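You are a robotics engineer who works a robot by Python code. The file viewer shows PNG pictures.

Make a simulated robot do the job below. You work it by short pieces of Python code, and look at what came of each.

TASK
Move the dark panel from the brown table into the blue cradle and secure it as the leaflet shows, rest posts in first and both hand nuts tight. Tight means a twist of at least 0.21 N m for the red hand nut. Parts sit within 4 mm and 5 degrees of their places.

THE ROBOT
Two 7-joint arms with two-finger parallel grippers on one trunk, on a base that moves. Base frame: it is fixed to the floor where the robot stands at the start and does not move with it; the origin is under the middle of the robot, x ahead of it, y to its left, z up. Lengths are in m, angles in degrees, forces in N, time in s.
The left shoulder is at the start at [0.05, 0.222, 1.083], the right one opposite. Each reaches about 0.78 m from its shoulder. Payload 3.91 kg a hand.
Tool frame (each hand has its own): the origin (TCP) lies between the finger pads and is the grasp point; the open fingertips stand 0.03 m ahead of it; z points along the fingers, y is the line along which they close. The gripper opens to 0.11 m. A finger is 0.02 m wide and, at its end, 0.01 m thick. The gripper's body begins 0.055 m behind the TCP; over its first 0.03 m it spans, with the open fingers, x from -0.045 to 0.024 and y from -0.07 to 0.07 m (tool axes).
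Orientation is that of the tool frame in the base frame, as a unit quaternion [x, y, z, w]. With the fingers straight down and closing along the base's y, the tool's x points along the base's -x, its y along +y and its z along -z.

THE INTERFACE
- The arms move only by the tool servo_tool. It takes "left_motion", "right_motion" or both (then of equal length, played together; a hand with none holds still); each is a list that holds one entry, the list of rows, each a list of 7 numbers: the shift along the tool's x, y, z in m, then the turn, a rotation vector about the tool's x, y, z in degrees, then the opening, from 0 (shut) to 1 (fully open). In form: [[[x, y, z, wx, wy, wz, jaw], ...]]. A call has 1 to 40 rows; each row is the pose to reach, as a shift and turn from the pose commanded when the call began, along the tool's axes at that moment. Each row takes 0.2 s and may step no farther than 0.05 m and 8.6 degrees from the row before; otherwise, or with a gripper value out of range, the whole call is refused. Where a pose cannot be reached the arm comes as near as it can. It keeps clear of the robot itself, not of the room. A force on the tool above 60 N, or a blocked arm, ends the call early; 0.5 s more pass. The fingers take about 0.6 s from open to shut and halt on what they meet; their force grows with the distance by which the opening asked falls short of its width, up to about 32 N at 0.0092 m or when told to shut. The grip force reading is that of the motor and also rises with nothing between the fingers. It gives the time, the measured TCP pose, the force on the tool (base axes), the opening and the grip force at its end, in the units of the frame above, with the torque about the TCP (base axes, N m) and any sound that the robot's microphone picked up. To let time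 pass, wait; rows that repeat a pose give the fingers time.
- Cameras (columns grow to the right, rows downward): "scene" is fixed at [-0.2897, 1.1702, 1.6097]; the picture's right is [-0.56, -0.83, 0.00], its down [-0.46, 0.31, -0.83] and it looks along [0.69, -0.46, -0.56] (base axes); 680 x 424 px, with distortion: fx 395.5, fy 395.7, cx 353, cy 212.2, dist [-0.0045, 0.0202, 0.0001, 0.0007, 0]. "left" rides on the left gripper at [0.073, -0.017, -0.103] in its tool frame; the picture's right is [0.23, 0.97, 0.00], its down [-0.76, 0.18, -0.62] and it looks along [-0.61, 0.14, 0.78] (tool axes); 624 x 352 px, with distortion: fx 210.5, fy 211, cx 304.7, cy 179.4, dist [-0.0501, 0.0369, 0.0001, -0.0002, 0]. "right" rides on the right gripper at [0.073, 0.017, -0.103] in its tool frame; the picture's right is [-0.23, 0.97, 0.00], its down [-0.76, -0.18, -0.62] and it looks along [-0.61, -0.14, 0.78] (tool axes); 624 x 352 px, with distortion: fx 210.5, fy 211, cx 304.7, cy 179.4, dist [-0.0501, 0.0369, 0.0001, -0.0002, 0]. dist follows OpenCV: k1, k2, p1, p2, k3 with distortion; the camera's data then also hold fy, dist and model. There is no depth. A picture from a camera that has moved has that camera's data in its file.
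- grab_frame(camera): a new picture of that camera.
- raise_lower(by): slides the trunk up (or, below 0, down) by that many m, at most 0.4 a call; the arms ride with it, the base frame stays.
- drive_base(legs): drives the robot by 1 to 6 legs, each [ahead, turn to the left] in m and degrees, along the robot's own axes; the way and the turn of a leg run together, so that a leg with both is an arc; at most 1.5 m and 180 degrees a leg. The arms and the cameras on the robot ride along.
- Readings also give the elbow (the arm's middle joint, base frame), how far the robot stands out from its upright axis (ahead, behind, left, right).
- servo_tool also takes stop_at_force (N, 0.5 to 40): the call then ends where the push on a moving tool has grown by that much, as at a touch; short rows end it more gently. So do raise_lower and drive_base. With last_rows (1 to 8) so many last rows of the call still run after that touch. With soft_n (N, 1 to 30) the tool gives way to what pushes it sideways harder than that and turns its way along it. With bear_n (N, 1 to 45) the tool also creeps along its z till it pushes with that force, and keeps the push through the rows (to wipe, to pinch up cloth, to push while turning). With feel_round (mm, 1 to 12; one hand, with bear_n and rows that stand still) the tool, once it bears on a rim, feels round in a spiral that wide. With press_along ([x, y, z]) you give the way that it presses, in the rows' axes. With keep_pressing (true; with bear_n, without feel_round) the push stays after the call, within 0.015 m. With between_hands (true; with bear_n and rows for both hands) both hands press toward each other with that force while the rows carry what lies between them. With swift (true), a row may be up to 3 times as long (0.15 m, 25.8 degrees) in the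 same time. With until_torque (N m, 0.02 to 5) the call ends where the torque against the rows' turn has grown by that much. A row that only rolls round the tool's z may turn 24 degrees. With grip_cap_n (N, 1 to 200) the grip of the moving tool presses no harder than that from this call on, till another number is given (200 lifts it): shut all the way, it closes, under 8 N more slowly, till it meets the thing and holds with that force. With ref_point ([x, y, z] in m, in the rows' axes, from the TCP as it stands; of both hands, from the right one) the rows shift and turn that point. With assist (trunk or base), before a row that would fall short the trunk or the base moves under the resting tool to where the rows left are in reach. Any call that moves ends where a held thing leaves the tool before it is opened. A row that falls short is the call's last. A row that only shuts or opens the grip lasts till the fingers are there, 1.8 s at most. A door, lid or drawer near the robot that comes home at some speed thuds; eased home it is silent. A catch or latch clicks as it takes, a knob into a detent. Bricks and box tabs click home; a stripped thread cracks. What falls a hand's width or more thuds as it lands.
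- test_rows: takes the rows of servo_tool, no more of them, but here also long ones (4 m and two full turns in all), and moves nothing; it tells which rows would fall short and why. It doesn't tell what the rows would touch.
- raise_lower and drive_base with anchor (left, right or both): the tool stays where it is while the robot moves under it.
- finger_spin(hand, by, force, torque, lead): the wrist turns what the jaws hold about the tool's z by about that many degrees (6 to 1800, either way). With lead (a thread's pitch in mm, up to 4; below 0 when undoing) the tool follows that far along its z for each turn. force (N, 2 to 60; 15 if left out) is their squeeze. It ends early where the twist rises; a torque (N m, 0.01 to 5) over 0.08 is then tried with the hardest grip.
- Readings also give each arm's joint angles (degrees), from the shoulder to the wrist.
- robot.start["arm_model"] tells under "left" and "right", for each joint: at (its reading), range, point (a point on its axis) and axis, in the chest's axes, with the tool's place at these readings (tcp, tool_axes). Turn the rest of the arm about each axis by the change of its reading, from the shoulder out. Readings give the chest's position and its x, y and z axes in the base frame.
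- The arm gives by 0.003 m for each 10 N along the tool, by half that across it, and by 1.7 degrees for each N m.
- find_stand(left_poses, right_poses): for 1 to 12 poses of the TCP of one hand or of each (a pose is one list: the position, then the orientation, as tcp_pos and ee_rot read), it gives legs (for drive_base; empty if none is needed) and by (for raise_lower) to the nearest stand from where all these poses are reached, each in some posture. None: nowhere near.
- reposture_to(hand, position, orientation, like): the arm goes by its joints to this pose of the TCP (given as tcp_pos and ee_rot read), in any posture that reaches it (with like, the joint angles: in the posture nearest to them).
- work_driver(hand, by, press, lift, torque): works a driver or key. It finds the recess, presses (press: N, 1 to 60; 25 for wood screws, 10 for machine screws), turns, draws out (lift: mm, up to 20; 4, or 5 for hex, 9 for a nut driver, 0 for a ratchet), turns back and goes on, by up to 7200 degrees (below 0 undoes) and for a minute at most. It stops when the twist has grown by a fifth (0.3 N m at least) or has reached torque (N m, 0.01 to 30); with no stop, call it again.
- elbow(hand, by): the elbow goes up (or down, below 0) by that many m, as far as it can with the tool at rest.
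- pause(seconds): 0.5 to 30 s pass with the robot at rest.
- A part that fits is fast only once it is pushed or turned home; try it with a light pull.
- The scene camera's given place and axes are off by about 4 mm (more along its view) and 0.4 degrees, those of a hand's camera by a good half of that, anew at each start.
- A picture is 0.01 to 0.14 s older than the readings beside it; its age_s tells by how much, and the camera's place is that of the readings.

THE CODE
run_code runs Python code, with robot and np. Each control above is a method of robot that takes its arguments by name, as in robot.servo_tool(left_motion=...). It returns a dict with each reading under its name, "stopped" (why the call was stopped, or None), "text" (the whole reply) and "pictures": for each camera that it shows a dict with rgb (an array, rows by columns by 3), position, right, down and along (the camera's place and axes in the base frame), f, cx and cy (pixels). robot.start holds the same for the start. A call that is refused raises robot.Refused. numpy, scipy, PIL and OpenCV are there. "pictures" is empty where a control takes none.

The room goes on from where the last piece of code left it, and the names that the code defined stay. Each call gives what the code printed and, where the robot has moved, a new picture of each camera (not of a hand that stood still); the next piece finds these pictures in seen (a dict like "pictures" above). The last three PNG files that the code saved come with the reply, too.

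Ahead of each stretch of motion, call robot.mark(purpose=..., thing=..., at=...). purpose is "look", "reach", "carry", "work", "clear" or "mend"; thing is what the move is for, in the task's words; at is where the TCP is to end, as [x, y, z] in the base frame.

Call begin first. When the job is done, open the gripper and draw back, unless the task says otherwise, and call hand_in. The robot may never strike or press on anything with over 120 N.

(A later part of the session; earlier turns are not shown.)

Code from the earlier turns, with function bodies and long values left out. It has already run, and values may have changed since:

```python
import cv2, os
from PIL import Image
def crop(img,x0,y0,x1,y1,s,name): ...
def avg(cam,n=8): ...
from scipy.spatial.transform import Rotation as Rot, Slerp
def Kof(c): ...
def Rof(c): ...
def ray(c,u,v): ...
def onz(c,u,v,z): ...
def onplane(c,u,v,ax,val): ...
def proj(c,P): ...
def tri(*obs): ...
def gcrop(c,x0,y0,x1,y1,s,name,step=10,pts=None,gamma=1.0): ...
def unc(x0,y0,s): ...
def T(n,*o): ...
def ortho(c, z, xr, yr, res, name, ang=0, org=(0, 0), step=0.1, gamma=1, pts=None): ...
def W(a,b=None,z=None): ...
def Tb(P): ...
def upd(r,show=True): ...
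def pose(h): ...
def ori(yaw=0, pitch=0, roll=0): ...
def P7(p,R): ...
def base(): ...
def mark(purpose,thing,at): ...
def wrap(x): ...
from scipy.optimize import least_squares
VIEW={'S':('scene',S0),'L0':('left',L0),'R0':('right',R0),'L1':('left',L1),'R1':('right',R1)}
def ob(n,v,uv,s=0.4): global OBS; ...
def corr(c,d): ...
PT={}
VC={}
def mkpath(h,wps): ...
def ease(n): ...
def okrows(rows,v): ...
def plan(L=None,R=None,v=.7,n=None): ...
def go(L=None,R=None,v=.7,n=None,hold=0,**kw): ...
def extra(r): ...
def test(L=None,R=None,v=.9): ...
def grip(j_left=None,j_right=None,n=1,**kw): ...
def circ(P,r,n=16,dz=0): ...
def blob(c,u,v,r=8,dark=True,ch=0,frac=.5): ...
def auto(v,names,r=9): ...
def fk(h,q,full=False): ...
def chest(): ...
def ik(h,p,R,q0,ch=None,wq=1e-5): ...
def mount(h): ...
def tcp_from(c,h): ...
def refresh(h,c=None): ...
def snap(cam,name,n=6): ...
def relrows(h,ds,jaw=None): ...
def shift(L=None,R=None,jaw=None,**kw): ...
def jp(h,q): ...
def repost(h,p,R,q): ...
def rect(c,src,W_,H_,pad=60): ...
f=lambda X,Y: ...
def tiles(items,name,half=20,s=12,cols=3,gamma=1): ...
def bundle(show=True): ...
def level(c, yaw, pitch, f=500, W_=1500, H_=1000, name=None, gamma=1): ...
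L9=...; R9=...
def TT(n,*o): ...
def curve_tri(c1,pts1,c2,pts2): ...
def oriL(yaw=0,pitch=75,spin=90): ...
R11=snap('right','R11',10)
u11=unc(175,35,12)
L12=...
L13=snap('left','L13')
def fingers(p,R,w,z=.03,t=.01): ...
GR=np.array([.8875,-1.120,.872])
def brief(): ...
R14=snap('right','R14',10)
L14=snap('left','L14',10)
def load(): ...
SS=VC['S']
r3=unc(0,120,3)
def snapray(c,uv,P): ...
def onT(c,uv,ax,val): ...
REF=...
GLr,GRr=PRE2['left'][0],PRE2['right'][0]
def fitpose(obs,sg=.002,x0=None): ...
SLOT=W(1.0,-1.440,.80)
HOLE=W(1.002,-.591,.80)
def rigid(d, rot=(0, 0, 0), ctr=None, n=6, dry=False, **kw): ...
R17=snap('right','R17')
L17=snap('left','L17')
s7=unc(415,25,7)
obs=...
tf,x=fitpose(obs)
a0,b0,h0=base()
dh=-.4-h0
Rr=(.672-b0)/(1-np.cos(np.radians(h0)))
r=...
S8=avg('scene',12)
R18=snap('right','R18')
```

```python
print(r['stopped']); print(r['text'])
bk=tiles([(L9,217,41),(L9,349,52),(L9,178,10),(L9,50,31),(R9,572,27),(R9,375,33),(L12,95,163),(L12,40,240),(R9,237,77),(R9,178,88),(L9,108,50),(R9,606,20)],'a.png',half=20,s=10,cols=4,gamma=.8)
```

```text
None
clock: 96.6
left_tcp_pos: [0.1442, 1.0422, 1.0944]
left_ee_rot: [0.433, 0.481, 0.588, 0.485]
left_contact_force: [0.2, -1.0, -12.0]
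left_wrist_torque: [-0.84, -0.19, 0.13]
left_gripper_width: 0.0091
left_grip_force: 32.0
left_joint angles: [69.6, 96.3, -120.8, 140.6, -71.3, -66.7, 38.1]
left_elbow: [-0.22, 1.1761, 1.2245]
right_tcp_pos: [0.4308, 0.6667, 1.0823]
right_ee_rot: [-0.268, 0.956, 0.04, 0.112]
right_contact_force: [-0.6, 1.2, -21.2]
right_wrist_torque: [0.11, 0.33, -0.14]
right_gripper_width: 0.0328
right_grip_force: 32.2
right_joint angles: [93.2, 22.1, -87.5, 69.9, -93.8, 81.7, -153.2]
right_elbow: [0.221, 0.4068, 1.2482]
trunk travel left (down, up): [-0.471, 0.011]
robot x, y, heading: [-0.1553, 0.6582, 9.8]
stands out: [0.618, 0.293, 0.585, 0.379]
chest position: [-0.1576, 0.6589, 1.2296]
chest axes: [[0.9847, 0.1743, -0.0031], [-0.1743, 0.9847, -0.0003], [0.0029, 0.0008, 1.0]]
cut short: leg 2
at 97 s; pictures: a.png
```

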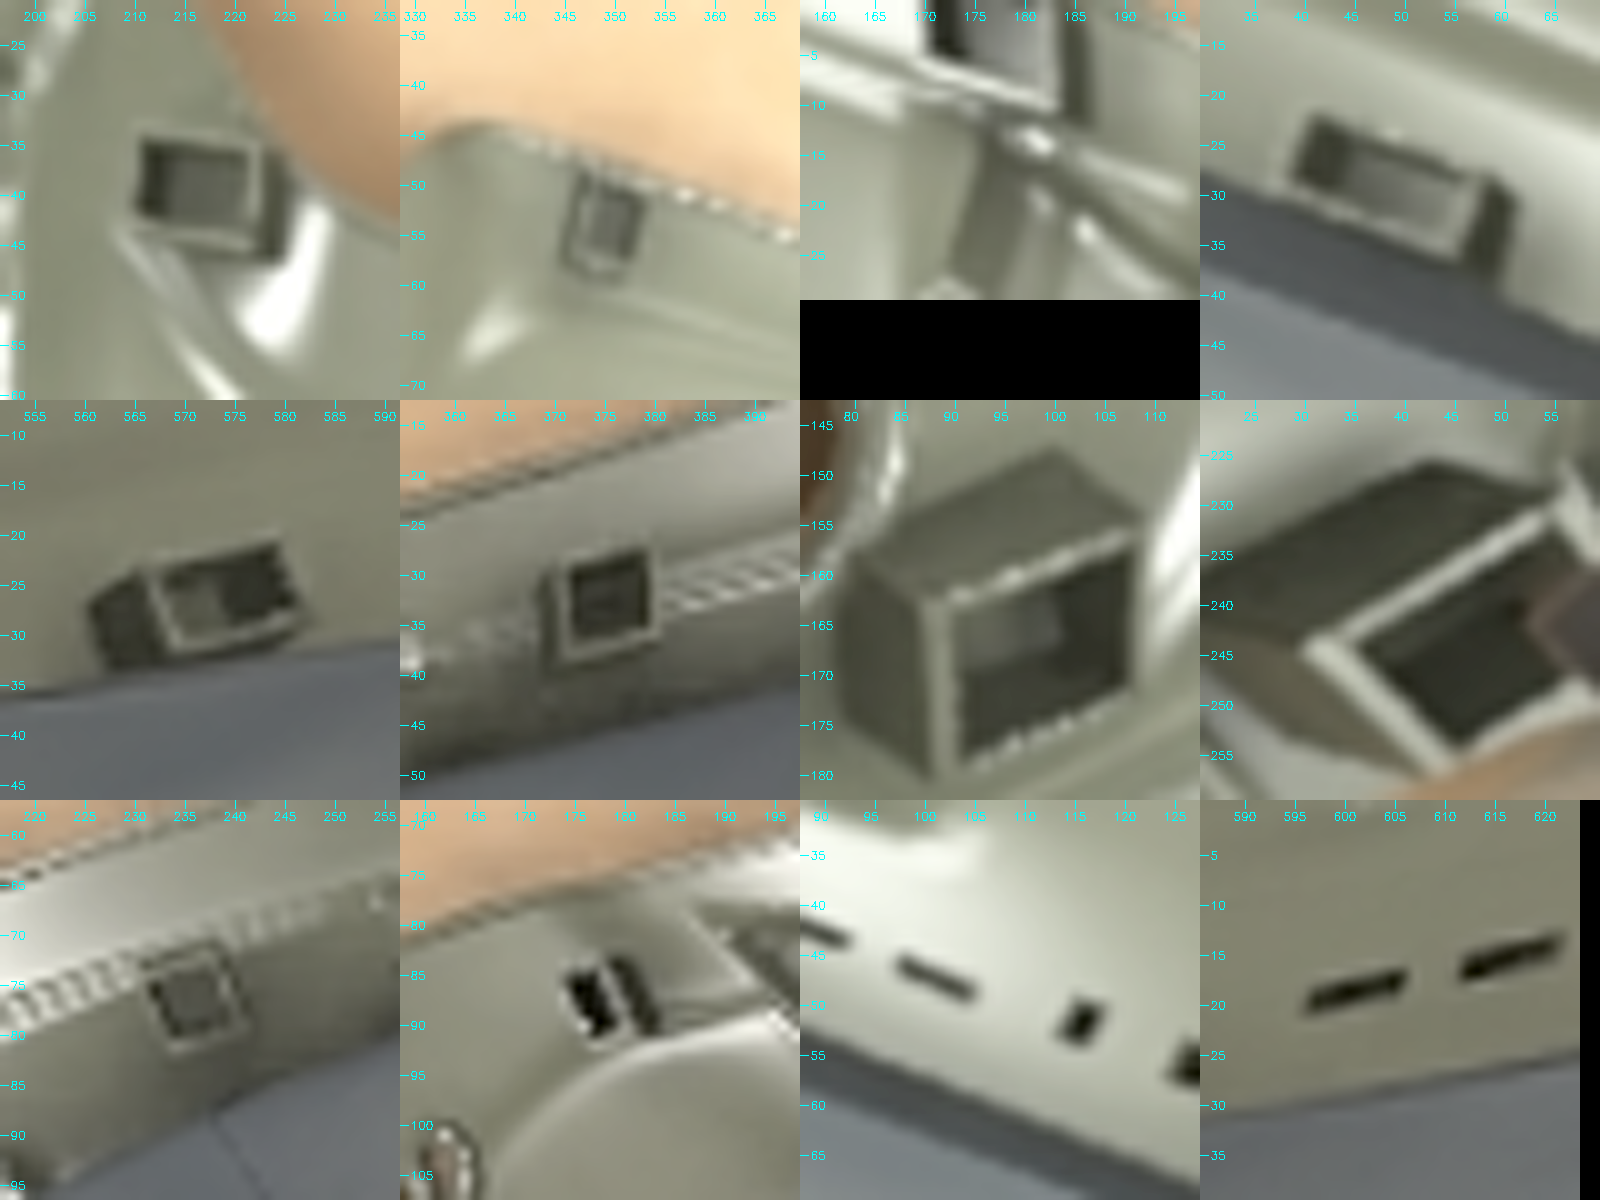

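```python
ob('Parch','L9',bk(196,183));ob('Parch','L12',bk(1040,650))
ob('Pclip','L9',bk(1383,186));ob('Pclip','R9',bk(225,594))
ob('Pslot2','L9',bk(936,980));ob('Pslot2','R9',bk(1511,957))
CLIPR=(bk(609,595),bk(191,997),bk(592,999))
mark('carry','dark panel',W(GR+[.058,1.688,.043]))
r=upd(robot.drive_base(legs=[[.385,.3]]),False); extra(r); brief(); load()
S9=avg('scene',16); R19=snap('right','R19'); L19=snap('left','L19')
gcrop(S9,0,90,480,400,3,'a.png',gamma=.7,step=20)
```

```text
left T [0.7306 0.9926 1.093 ] z [ 0.987 -0.039  0.157] y [-0.159 -0.038  0.987] F [  3.1  -1.4 -12. ] M [-0.79  0.12  0.5 ] w 0.0091 g 32.0 q [  70.   97. -120.  141.  -71.  -66.   38.]
right T [0.9414 0.5684 1.0796] z [ 0.205  0.099 -0.974] y [-0.352  0.936  0.021] F [ -0.    0.9 -21.1] M [ 0.19  0.25 -0.12] w 0.0328 g 31.6 q [  93.   22.  -88.   70.  -94.   82. -153.]
base [ 0.3633  0.6723 -0.702 ] chest z 1.2297 clock 98.9 out [0.619, 0.293, 0.585, 0.378]
total F [  3.1  -0.5 -33.1] centre of load from right TCP [-0.064  0.171]
at 99 s; pictures: scene, right, left, a.png
```

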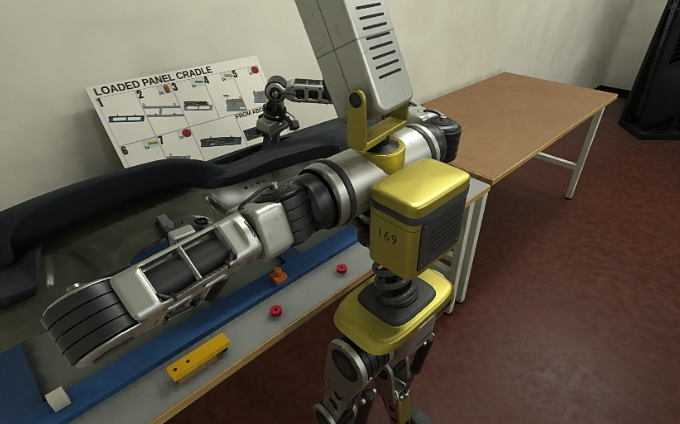

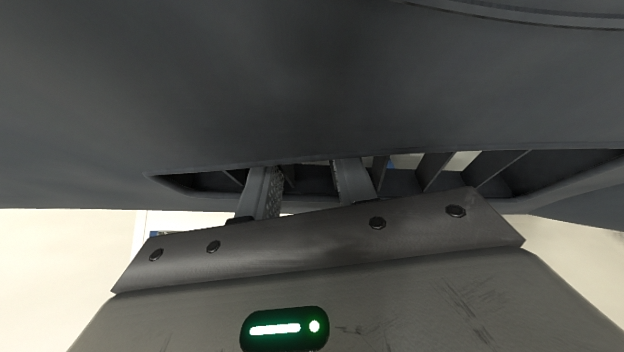

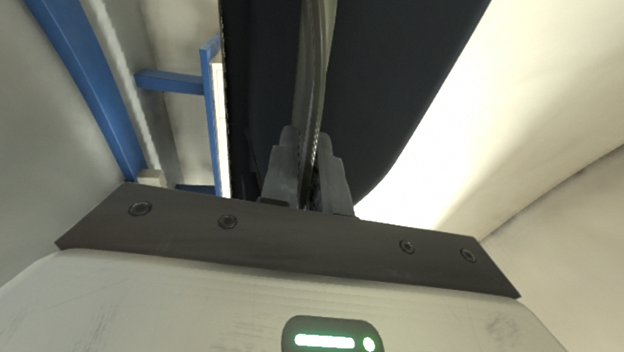

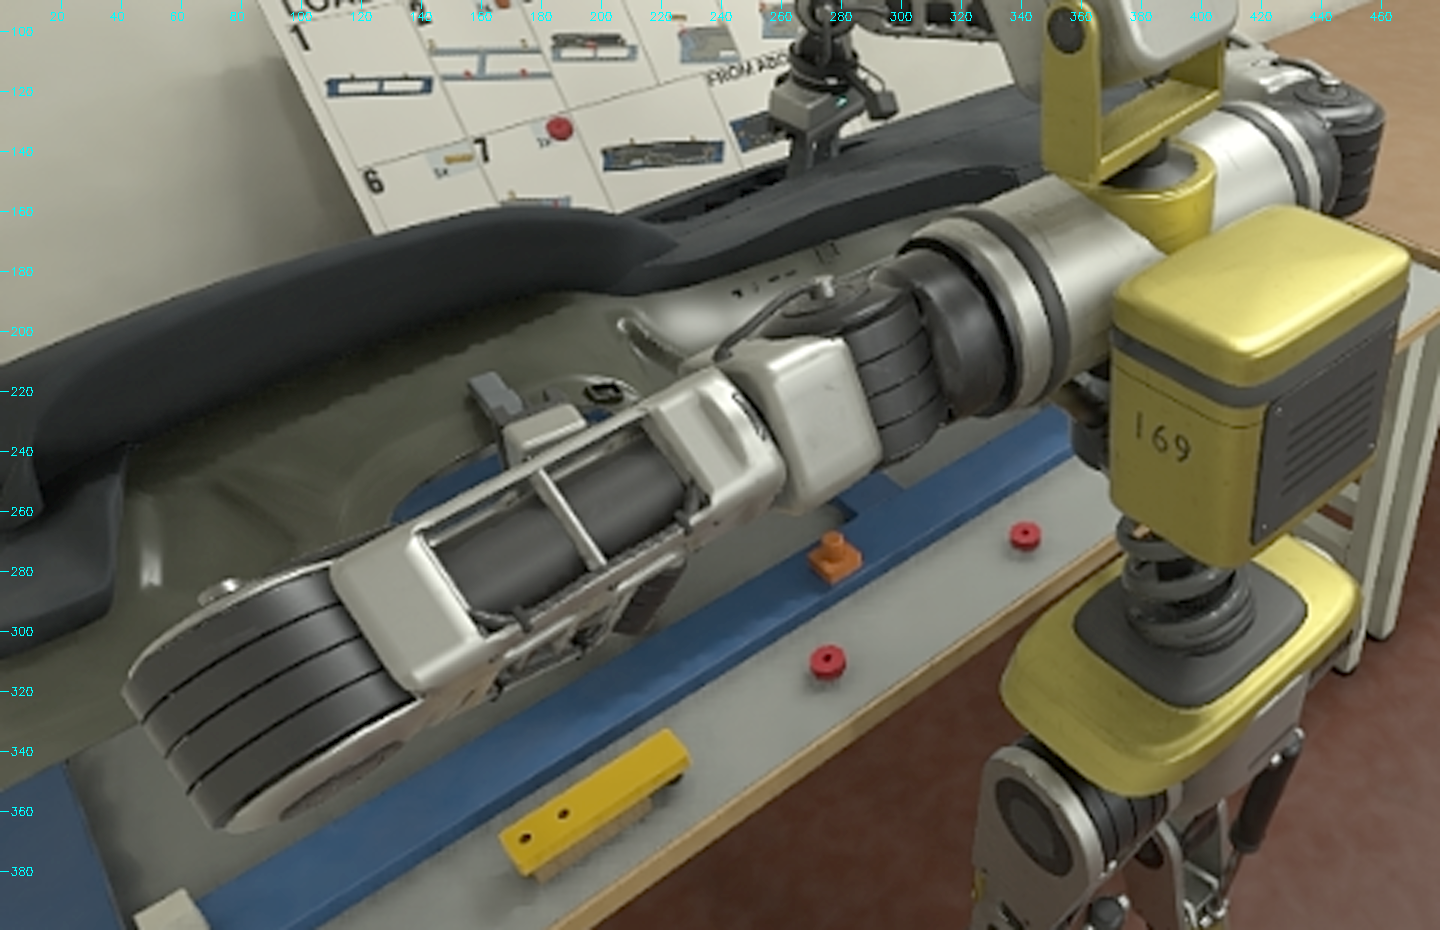

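```python
bundle(('Parch','Pclip','Pslot','pin'))
SS=VC['S']
bk=tiles([(S9,201,220),(S9,265,178),(S8,311,316),(S8,376,242),(S8,476,216),(S8,520,180)],'a.png',half=20,s=12,cols=3,gamma=.7)
im=np.vstack([R17['rgb'][120:240],R18['rgb'][120:240],R19['rgb'][120:240]])
Image.fromarray((255*(cv2.resize(im,None,fx=3,fy=3,interpolation=cv2.INTER_CUBIC)/255.)**.55).astype(np.uint8)).save('b.png')
im=np.hstack([c['rgb'][0:210,200:290] for c in(L13,L14,L17,L19)])
Image.fromarray((255*(cv2.resize(im,None,fx=4,fy=4,interpolation=cv2.INTER_CUBIC)/255.)**.4).astype(np.uint8)).save('c.png')
```

```text
Parch [ 0.6397 -0.7676  0.8756] sd [2. 2. 3.] {'L9': 0.1, 'L12': 0.1}
Pclip [ 0.6925 -1.0093  0.8838] sd [1.2 1.4 1.5] {'L9': 0.2, 'R9': 0.2}
Pslot2 [ 0.7006 -0.9561  0.8736] sd [1.2 1.3 1.5] {'L9': 0.0, 'R9': 0.0}
pinLbase [1.0671 1.0984 0.8437] sd [3.6 2.9 3. ] {'L6': 0.3, 'S': 0.5}
pinLtip [1.0646 1.0977 0.8626] sd [3.  2.4 2.4] {'L6': 0.3, 'S': 0.5}
pinRbase [1.0579 0.2494 0.8463] sd [2.7 2.1 2. ] {'R4': 0.3, 'S': 0.0, 'L9': 0.4}
pinRtip [1.0597 0.2483 0.8628] sd [3.7 1.8 2.3] {'R4': 0.1, 'S': 0.4}
scene [-0.1 -1.9  5.4] [-0.18  0.23  0.13]
left [1.4 1.6 3.9] [ 0.05 -0.04  0.15]
right [-0.7  0.3 -0.8] [-0.09  0.19 -0.12]
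at 99 s; pictures: a.png, b.png, c.png
```

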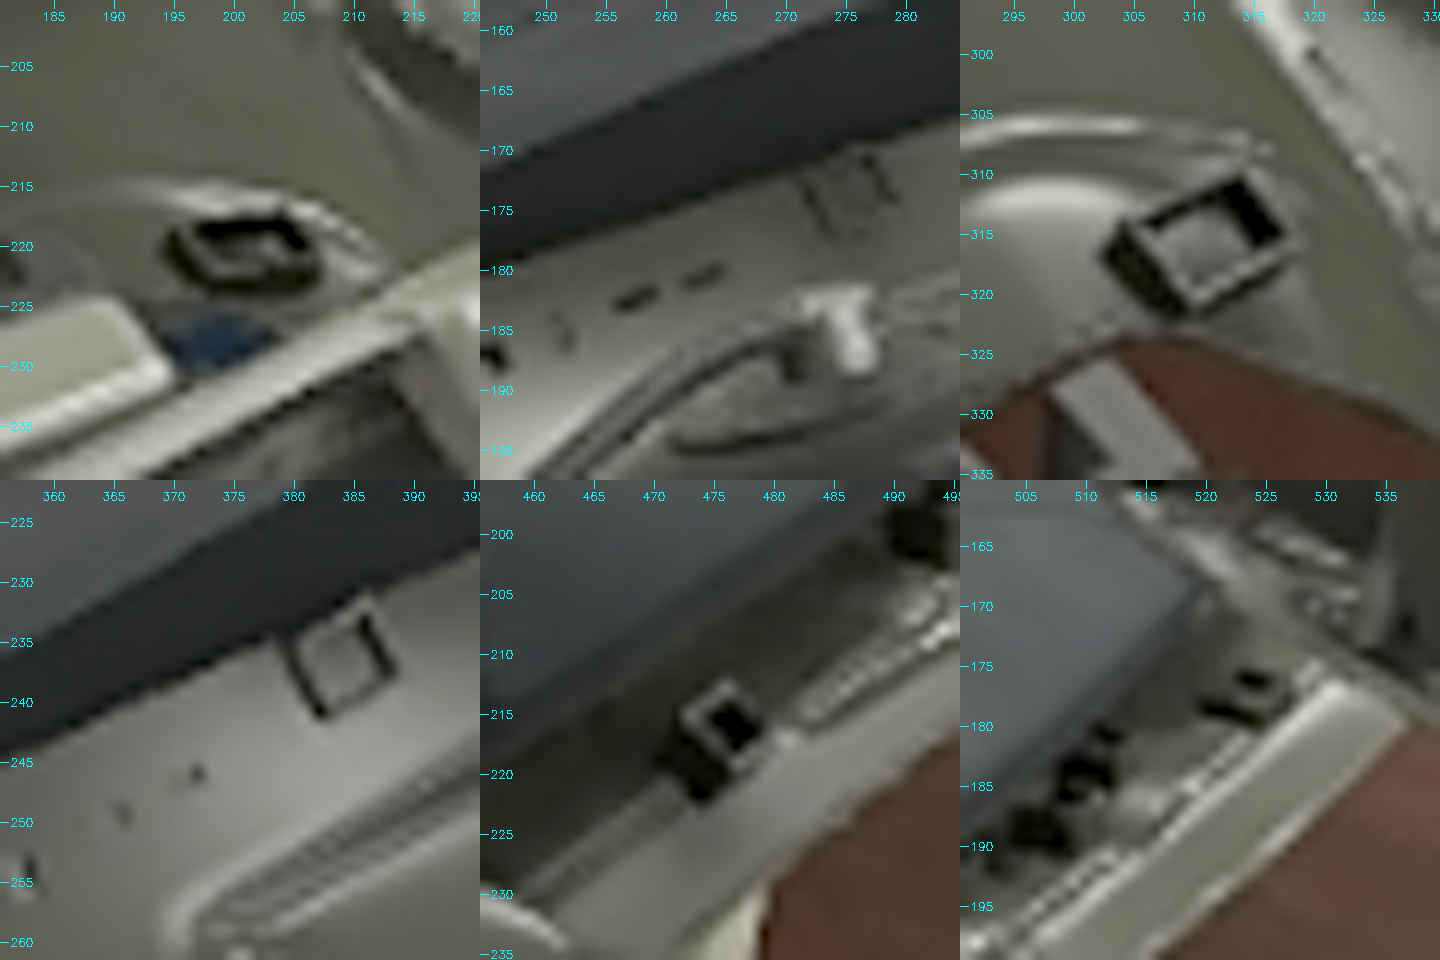

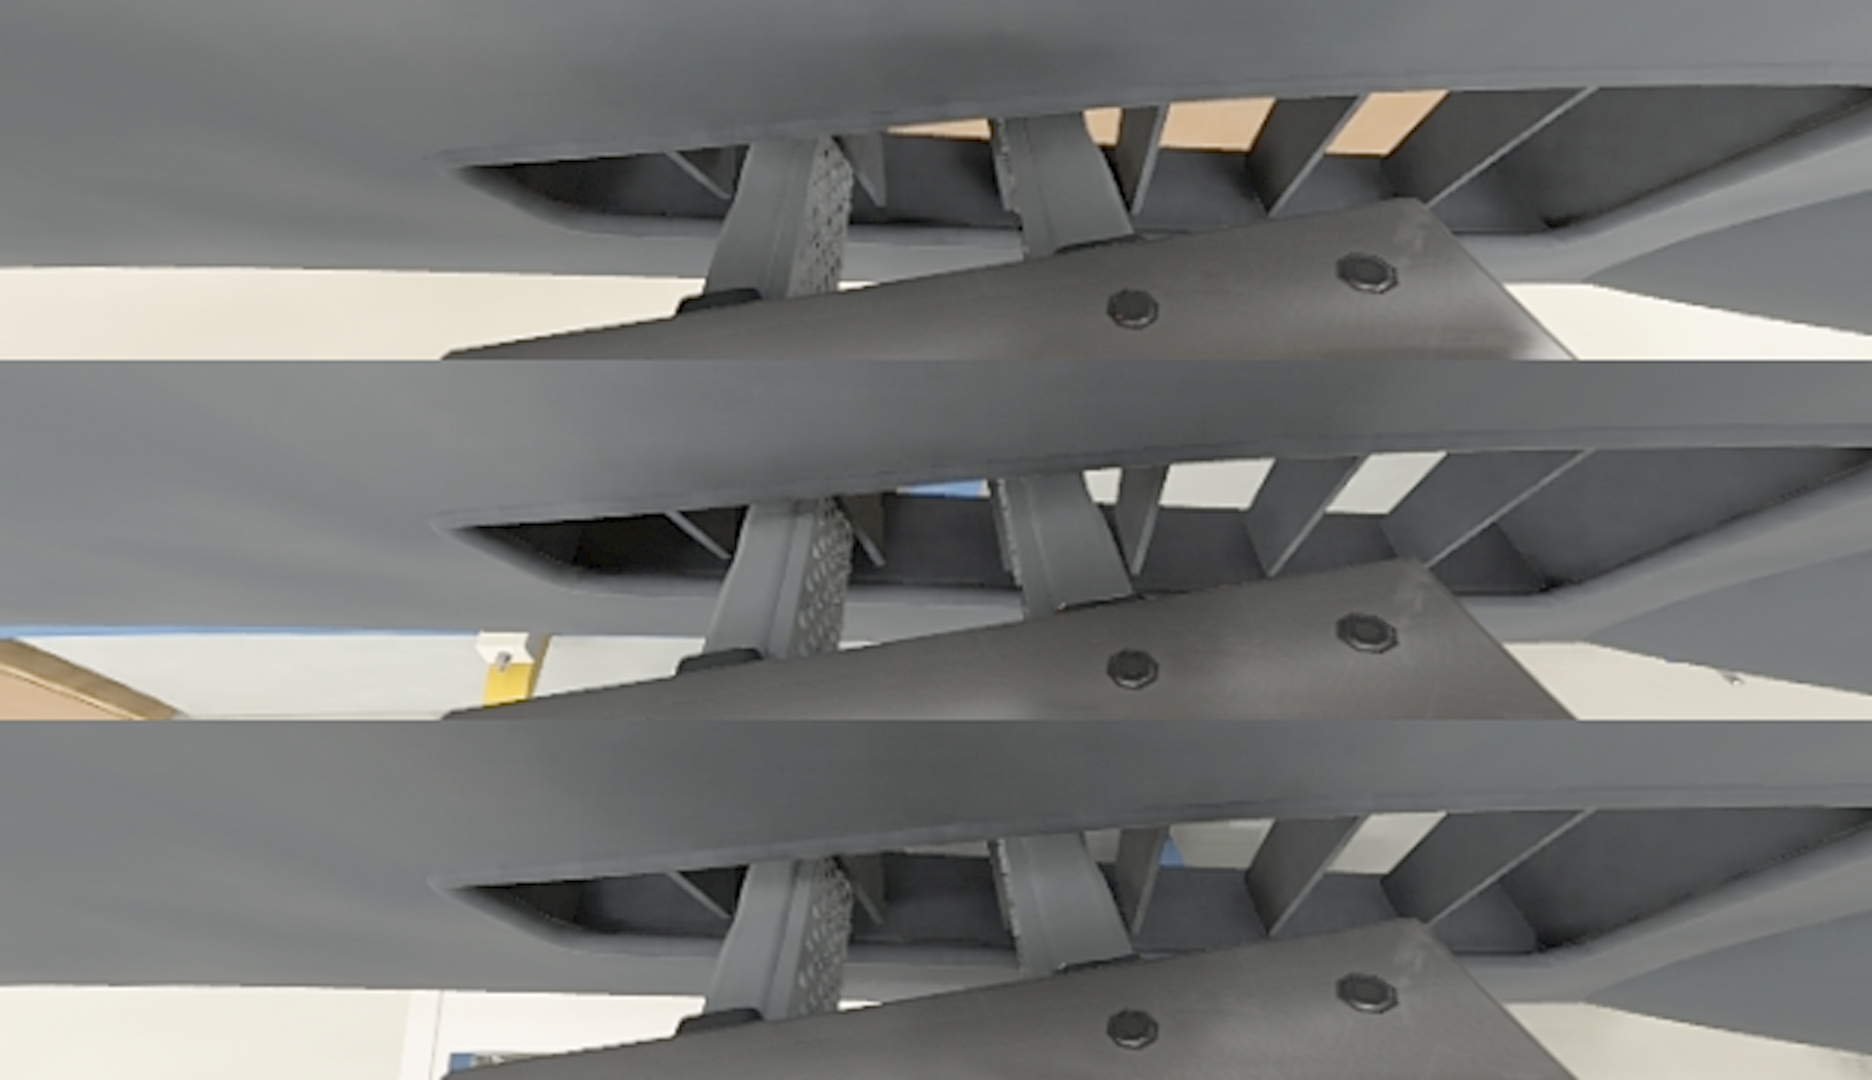

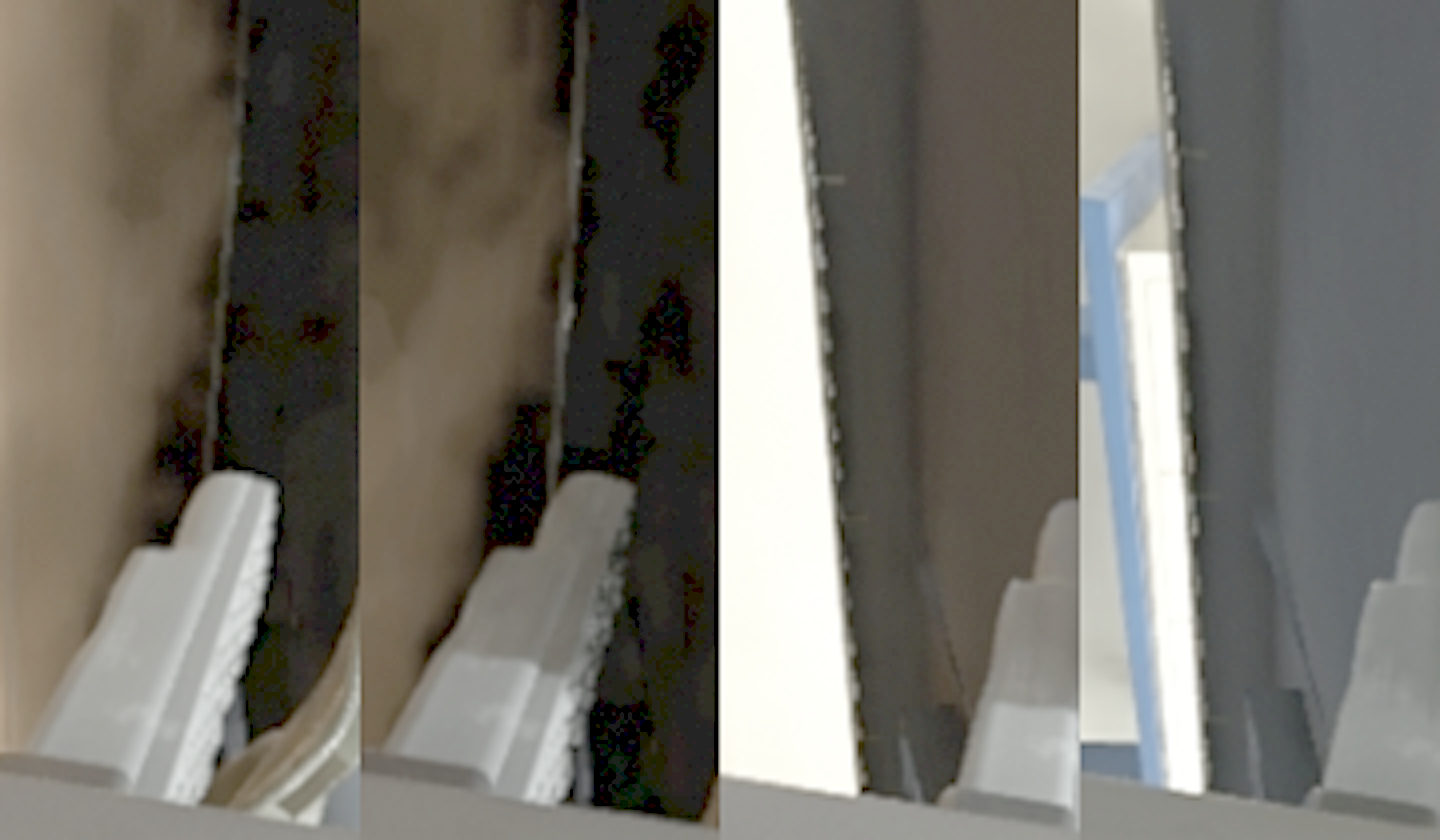

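```python
for k in('R14','L14','L13','R17','L17','R18','L18','R19','L19','R9','L9','R11','R12'): globals()[k]=VC[k]
zt=.801
SLOT=np.mean([onz(R11,*u11(*uv),zt+.003) for uv in[(665,285),(808,256),(852,354),(708,398)]],0)-[0,0,.003]
print('slot',Tb(SLOT)); SLOT=SLOT+W(.0006,0,0); HOLE=SLOT+W(.002,.849,0)
E=[onz(L14,252.0,2,zt),onz(L14,246.5,117,zt),onz(L13,258.0,2,zt),onz(L13,250.2,115,zt)]; print([Tb(e) for e in E])
REF.update(arch=PT['Parch'],clipC=PT['Pclip'],slot2=PT['Pslot2'],clipR=onz(R9,*CLIPR[0],.835),
 rib5=onz(R14,*r3(879,213),.863),rib4=onz(R14,*r3(1008,228),.863),rib3=PT['Prib3'],rib2=PT['Prib2'],ventRN=onz(R14,*r3(437,123),.874),ventLF=onz(R14,*r3(1600,285),.866))
EDGE=[onT(L14,(252.0,2),0,.98),onT(L14,(246.5,117),0,.98)]; print([Tb(e) for e in EDGE])
def edgepts(c,rows=(10,40,70,110,150,180),lo=205,hi=262):
    g=c['rgb'].astype(float).mean(2); out=[]
    for v in rows:
        a=g[v-2:v+3,lo:hi].mean(0); d=a[:-1]-a[1:]
        i=max(j for j in range(1,len(d)-1) if d[j]>.45*d.max() and d[j]>=d[j-1] and d[j]>=d[j+1]); w=np.clip(d[i-1:i+2],0,None)
        out.append((lo+i+.5+(w@[-1,0,1])/w.sum(),v))
    return out
def fitpose(obs,cl,cr,eps=None,sg=.0015):
    pr,pl=tcp_from(VIEW[cr][1],'right')[0],tcp_from(VIEW[cl][1],'left')[0]; CL=VC[cl]
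    eps=edgepts(CL) if eps is None else eps
    def tf(x,P): return Rot.from_rotvec(W(x[3:])).apply(np.array(P)-GRr)+pr+W(x[:3])
    rays=[ray(CL,*e) for e in eps]
    def f(x):
        r=[(proj(c,tf(x,REF[n]))[0]-uv)/s for n,c,uv,s in obs]
        A,B=tf(x,EDGE); 
        for o,d in rays:
            n=np.cross(A-o,B-o); r.append([n@d/np.linalg.norm(n)*210/1.2])
        r+=[(tf(x,GRr)-pr)/(sg*2),(tf(x,GLr+[0,0,.003])-pl)/sg]
        return np.concatenate(r)
    s=least_squares(f,np.zeros(6),x_scale=1e-3)
    print('shift',s.x[:3],'rot deg',np.degrees(s.x[3:]).round(2),'res',{o[0]:(s.fun[2*i:2*i+2]*o[3]).round(1).tolist() for i,o in enumerate(obs)},s.fun[2*len(obs):].round(1))
    t=lambda P: tf(s.x,P)
    print('  slot-pinR',Tb(t(SLOT)-PINR),'hole-pinL',Tb(t(HOLE)-PINL))
    return t,s.x
PINR=(PT['pinRbase']*.6+.4*np.r_[PT['pinRtip'][:2],PT['pinRbase'][2]]); PINL=(PT['pinLbase']*.4+.6*np.r_[PT['pinLtip'][:2],PT['pinLbase'][2]])
PINR[2]=PINL[2]=.845; print(Tb(PINR),Tb(PINL))
def vent(c): return [(n,c,r3(*uv),2) for n,uv in[('rib5',(879,204)),('rib4',(1008,209)),('rib3',(1136,214)),('rib2',(1271,216)),('ventRN',(439,167)),('ventLF',(1546,233))]]
o7=[(n,SS,s7(*uv),.5) for n,uv in[('tip',(428,633)),('clipL',(755,543)),('clipT',(973,280)),('clipM',(1103,378)),('tag',(1246,143)),('rear',(120,481)),('step',(1134,197))]]
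fitpose(o7+vent(R17),'L17','R17')
fitpose([('arch',SS,bk(1217,238),.7),('clipC',SS,bk(338,660),.7),('slot2',SS,bk(114,818),1.5),('clipR',SS,bk(728,724),2)]+vent(R18),'L18','R18')
print('hands only'); fitpose(vent(R19),'L19','R19')
tf,x=fitpose([('arch',SS,bk(252,238),.7),('clipC',SS,bk(843,192),.7),('slot2',SS,bk(636,297),.7)]+vent(R19),'L19','R19')
print('pinR in R18',proj(R18,[PINR,PT['pinRtip']]),r3(504,657-360),'pinL',proj(R18,[PINL,PT['pinLtip']]),r3(1742,683-360))
```

```text
slot [ 0.9998 -1.4394  0.801 ]
[array([ 0.9581, -0.6323,  0.801 ]), array([ 0.9748, -0.8133,  0.801 ]), array([ 0.9542, -0.6343,  0.801 ]), array([ 0.974 , -0.8438,  0.801 ])]
[array([ 0.98  , -0.6326,  0.7979]), array([ 0.98  , -0.8157,  0.8003])]
[1.0586 0.2489 0.845 ] [1.0656 1.098  0.845 ]
shift [0.0029 0.0011 0.0002] rot deg [-0.1  -0.18  0.12] res {'tip': [-0.2, -0.4], 'clipL': [0.2, 0.1], 'clipT': [0.4, 0.1], 'clipM': [0.2, 0.3], 'tag': [-0.1, 0.3], 'rear': [0.3, 0.8], 'step': [0.3, -0.1], 'rib5': [0.9, 0.7], 'rib4': [-0.4, 1.3], 'rib3': [-2.3, 0.9], 'rib2': [-2.3, 0.6], 'ventRN': [0.7, -2.0], 'ventLF': [3.8, 0.6]} [-0.6 -0.3 -0.2  0.2  0.6  1.1  0.9  0.5  0.1  1.1  0.  -0.1]
  slot-pinR [-0.0545 -1.6885  0.1718] hole-pinL [-0.0614 -1.6885  0.1704]
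shift [ 0.0027  0.0012 -0.0001] rot deg [-0.15  0.88 -0.77] res {'arch': [-0.1, -0.0], 'clipC': [0.8, -0.0], 'slot2': [-1.0, 0.2], 'clipR': [0.9, -0.9], 'rib5': [1.1, 0.4], 'rib4': [-0.3, 1.0], 'rib3': [-2.2, 0.7], 'rib2': [-2.3, 0.4], 'ventRN': [1.0, -2.6], 'ventLF': [3.7, 0.5]} [ 0.5 -1.5 -1.2 -0.4  1.4  1.5  0.8  0.6 -0.   0.8 -0.2 -0.1]
  slot-pinR [-0.3964  0.0012  0.1672] hole-pinL [-0.3901  0.0011  0.1648]
hands only
shift [0.0027 0.0009 0.0001] rot deg [-0.22  1.7  -0.65] res {'rib5': [0.7, 0.4], 'rib4': [-0.6, 1.0], 'rib3': [-2.3, 0.7], 'rib2': [-2.3, 0.4], 'ventRN': [0.3, -2.5], 'ventLF': [4.1, 0.6]} [-0.2 -2.2  0.1  0.5  0.6  0.9  0.8  0.5  0.   0.4 -0.   0. ]
  slot-pinR [-0.0056 -0.0021  0.163 ] hole-pinL [-0.001  -0.0022  0.1595]
shift [0.0028 0.001  0.    ] rot deg [-0.21  1.78 -0.69] res {'arch': [-0.1, 0.4], 'clipC': [0.8, -0.4], 'slot2': [0.1, 0.1], 'rib5': [0.9, 0.4], 'rib4': [-0.5, 1.1], 'rib3': [-2.3, 0.7], 'rib2': [-2.3, 0.5], 'ventRN': [0.7, -2.5], 'ventLF': [3.9, 0.7]} [-0.2 -2.2  0.1  0.4  0.6  0.8  0.9  0.5  0.   0.7  0.3  0.3]
  slot-pinR [-0.0058 -0.002   0.1628] hole-pinL [-0.0006 -0.0021  0.1594]
pinR in R18 [[168.4715 217.4135]
 [166.3961 223.0342]] (167.66666666666666, 218.66666666666669) pinL [[423.6831 218.7384]
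 [425.824  223.0398]] (580.3333333333334, 227.33333333333331)
at 99 s; pictures: none, as the robot has not moved
```

```python
r=upd(robot.raise_lower(by=-.12,stop_at_force=10),False); extra(r); brief(); load()
S10=avg('scene',16); R20=snap('right','R20'); L20=snap('left','L20')
tf,x=fitpose(vent(R20),'L20','R20')
pp=proj(SS,[tf(REF[n]) for n in('arch','clipC','slot2','tip','clipL')]); print(pp)
gcrop(S10,170,180,310,280,10,'a.png',gamma=.7,pts=pp)
im=np.vstack([R19['rgb'][120:240],R20['rgb'][120:240]])
Image.fromarray((255*(cv2.resize(im,None,fx=3,fy=3,interpolation=cv2.INTER_CUBIC)/255.)**.55).astype(np.uint8)).save('b.png')
```

```text
left T [0.7274 0.9937 0.9724] z [ 0.987 -0.044  0.155] y [-0.157 -0.04   0.987] F [  1.1  -1.2 -12.9] M [-0.75  0.21  0.44] w 0.0091 g 31.9 q [  66.   97. -117.  141.  -71.  -66.   39.]
right T [0.9391 0.5687 0.9599] z [ 0.205  0.097 -0.974] y [-0.35   0.937  0.019] F [ -1.7   1.7 -20.1] M [ 0.33  0.3  -0.1 ] w 0.0331 g 31.6 q [  93.   22.  -87.   70.  -94.   82. -153.]
base [ 0.3602  0.6706 -0.702 ] chest z 1.11 clock 107.0 out [0.616, 0.293, 0.585, 0.378]
total F [ -0.6   0.4 -33. ] centre of load from right TCP [-0.067  0.178]
shift [0.0025 0.0009 0.    ] rot deg [-0.12  1.48 -0.8 ] res {'rib5': [0.8, 0.4], 'rib4': [-0.4, 1.2], 'rib3': [-2.1, 1.1], 'rib2': [-2.0, 1.0], 'ventRN': [0.5, -3.4], 'ventLF': [4.8, 1.6]} [ 0.4 -1.6 -1.5 -0.7  0.8  1.4  0.8  0.5  0.   0.9 -0.6 -0.1]
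  slot-pinR [-0.01   -0.0022  0.0428] hole-pinL [-0.0031 -0.0024  0.0409]
[[212.5988 260.9054]
 [280.8944 210.9696]
 [264.0631 220.3379]
 [-35.6419 394.171 ]
 [123.8076 335.1549]]
at 107 s; pictures: scene, right, left, a.png, b.png
```

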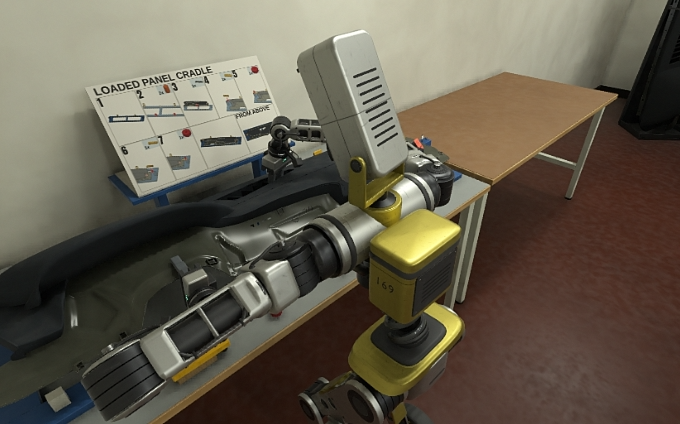

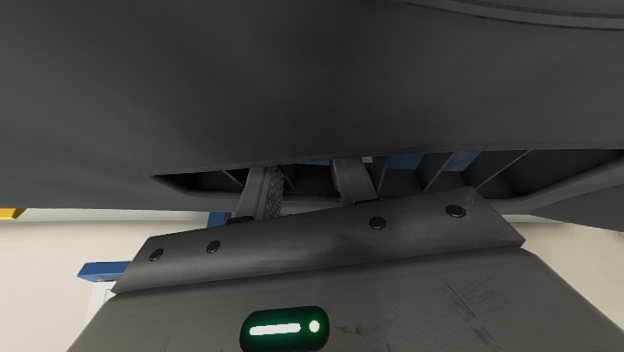

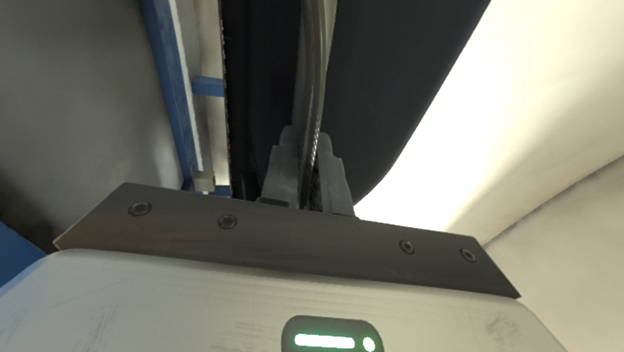

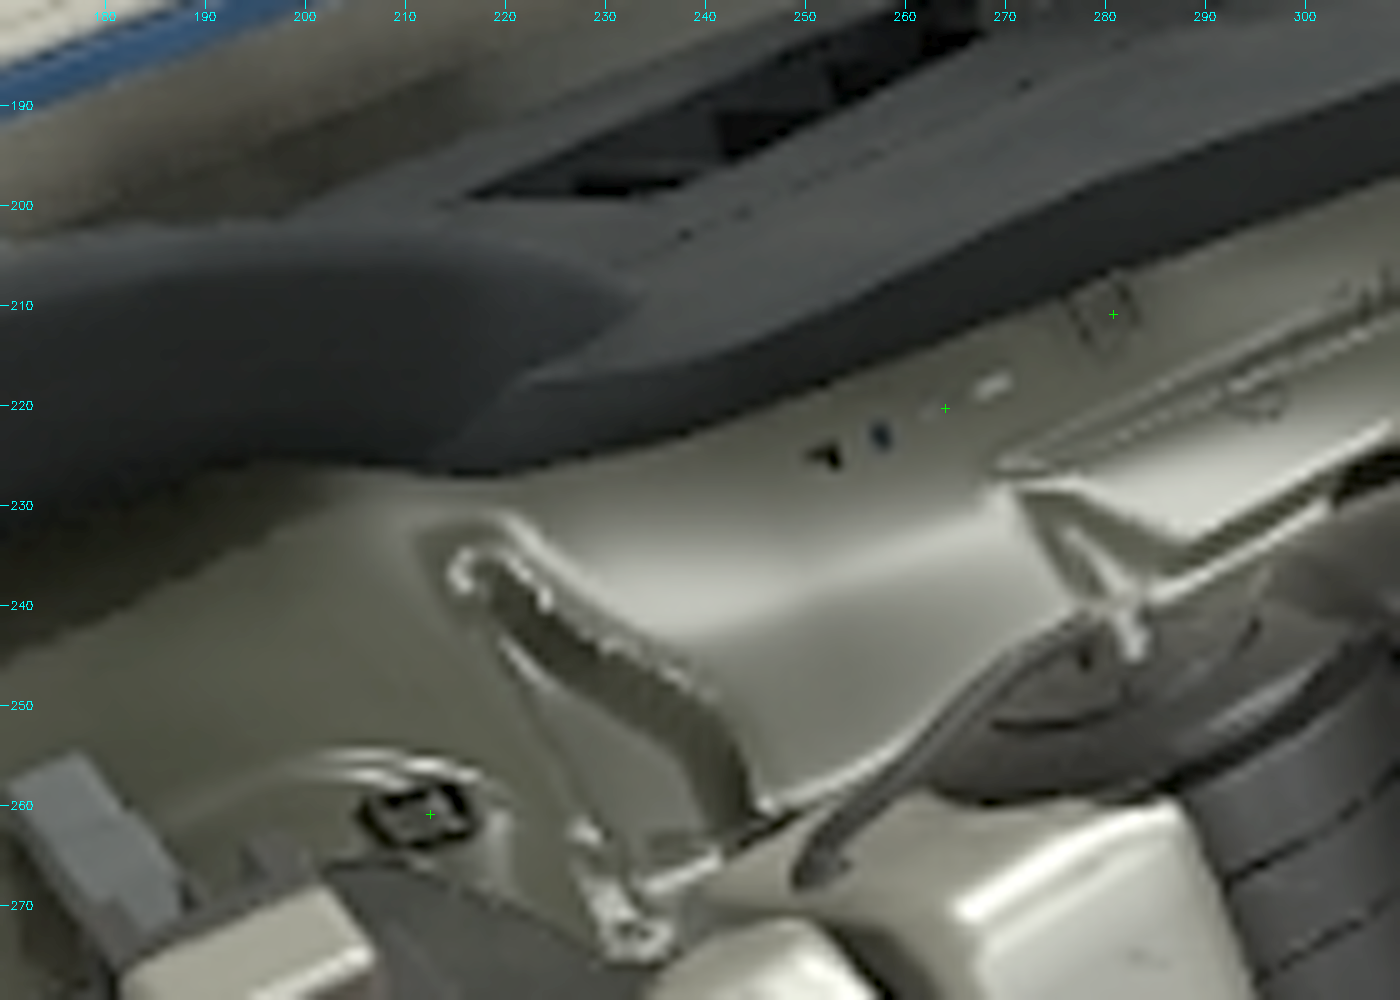

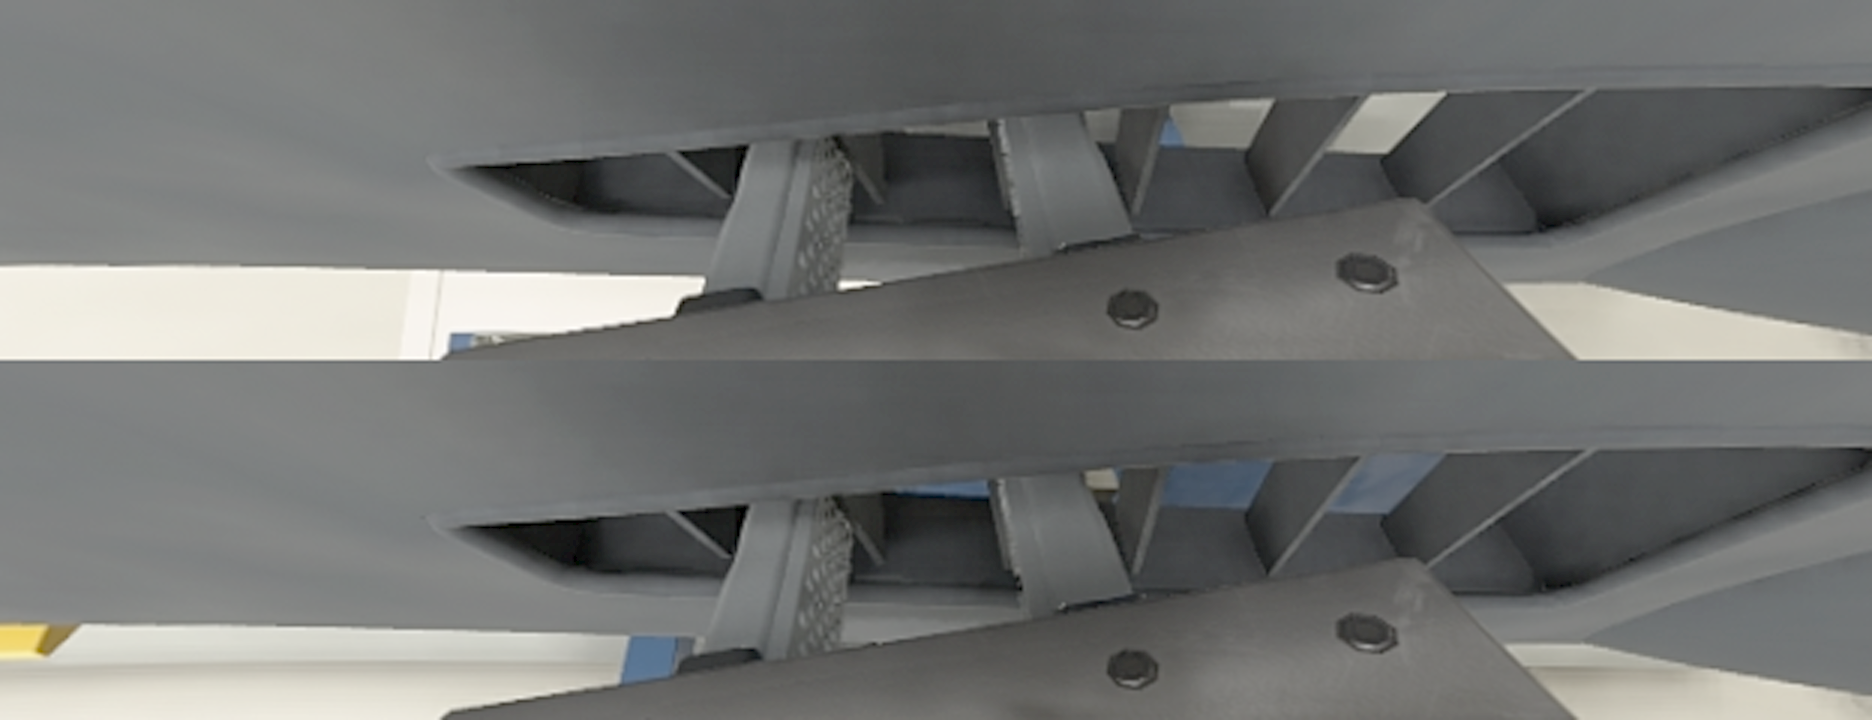

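```python
u=unc(170,180,10)
tf,x=fitpose([('arch',SS,u(425,812),.7),('clipC',SS,u(1101,315),.9),('slot2',SS,u(936,412),.8)]+vent(R20),'L20','R20')
def correction(tf):
    s,h=Tb(tf(SLOT)),Tb(tf(HOLE)); S,H=Tb(PINR),Tb(PINL)
    yaw=np.degrees(np.arctan2(-(H-S)[0],(H-S)[1])-np.arctan2(-(h-s)[0],(h-s)[1])); roll=-np.degrees((h-s)[2]/.85)
    d=(S+H-s-h)/2; return d,roll,yaw,W((s+h)/2)
d,roll,yaw,ctr=correction(tf); print(d,roll,yaw)
r=rigid([d[0]+.0005,d[1],-.014],[roll,0,yaw],ctr,n=4)
S11=avg('scene',12); R21=snap('right','R21'); L21=snap('left','L21')
tf,x=fitpose(vent(R21),'L21','R21')
pp=proj(SS,[tf(REF[n]) for n in('arch','clipC','slot2')])
gcrop(S11,170,180,310,280,10,'a.png',gamma=.7,pts=pp)
```

```text
shift [0.0025 0.0012 0.0001] rot deg [-0.13  1.52 -0.92] res {'arch': [0.1, 0.1], 'clipC': [1.0, -0.1], 'slot2': [0.6, -0.4], 'rib5': [1.2, 0.4], 'rib4': [-0.1, 1.3], 'rib3': [-1.9, 1.2], 'rib2': [-1.8, 1.2], 'ventRN': [0.9, -3.5], 'ventLF': [4.6, 1.8]} [ 0.4 -1.6 -1.5 -0.7  0.8  1.4  0.7  0.6  0.   1.4 -0.1 -0. ]
  slot-pinR [-0.0107 -0.0022  0.0429] hole-pinL [-0.0021 -0.0023  0.0406]
[ 0.0064  0.0022 -0.0417] 0.14986320780954143 0.5789335889215123
every row is in reach
>> left joints allow a turn about the tool's z of: [210.0, -130.0]
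>> right joints allow a turn about the tool's z of: [330.0, -10.0]
left T [0.7326 0.9938 0.9601] z [ 0.988 -0.035  0.151] y [-0.152 -0.042  0.987] F [  0.1   1.  -12.6] M [-0.77  0.27  0.29] w 0.0091 g 31.9 q [  65.   94. -118.  138.  -71.  -68.   38.]
right T [0.9457 0.5693 0.9455] z [ 0.199  0.101 -0.975] y [-0.36   0.933  0.023] F [  0.6  -1.2 -19.5] M [ 0.35  0.16 -0.03] w 0.0331 g 32.2 q [  91.   20.  -87.   66.  -94.   81. -155.]
base [ 0.3603  0.6706 -0.702 ] chest z 1.11 clock 108.4 out [0.625, 0.293, 0.584, 0.371]
total F [  0.7  -0.2 -32.1] centre of load from right TCP [-0.07  0.18]
shift [0.0024 0.0008 0.0002] rot deg [ 0.15  1.57 -0.28] res {'rib5': [0.7, 0.7], 'rib4': [-0.4, 1.5], 'rib3': [-2.0, 1.4], 'rib2': [-1.7, 1.4], 'ventRN': [0.1, -3.4], 'ventLF': [5.4, 2.1]} [ 0.8 -1.3 -1.2 -0.6 -0.7 -0.1  0.7  0.4  0.1  1.  -0.6 -0.3]
  slot-pinR [0.0019 0.0002 0.0266] hole-pinL [0.0011 0.0002 0.0287]
at 108 s; pictures: scene, right, left, a.png
```

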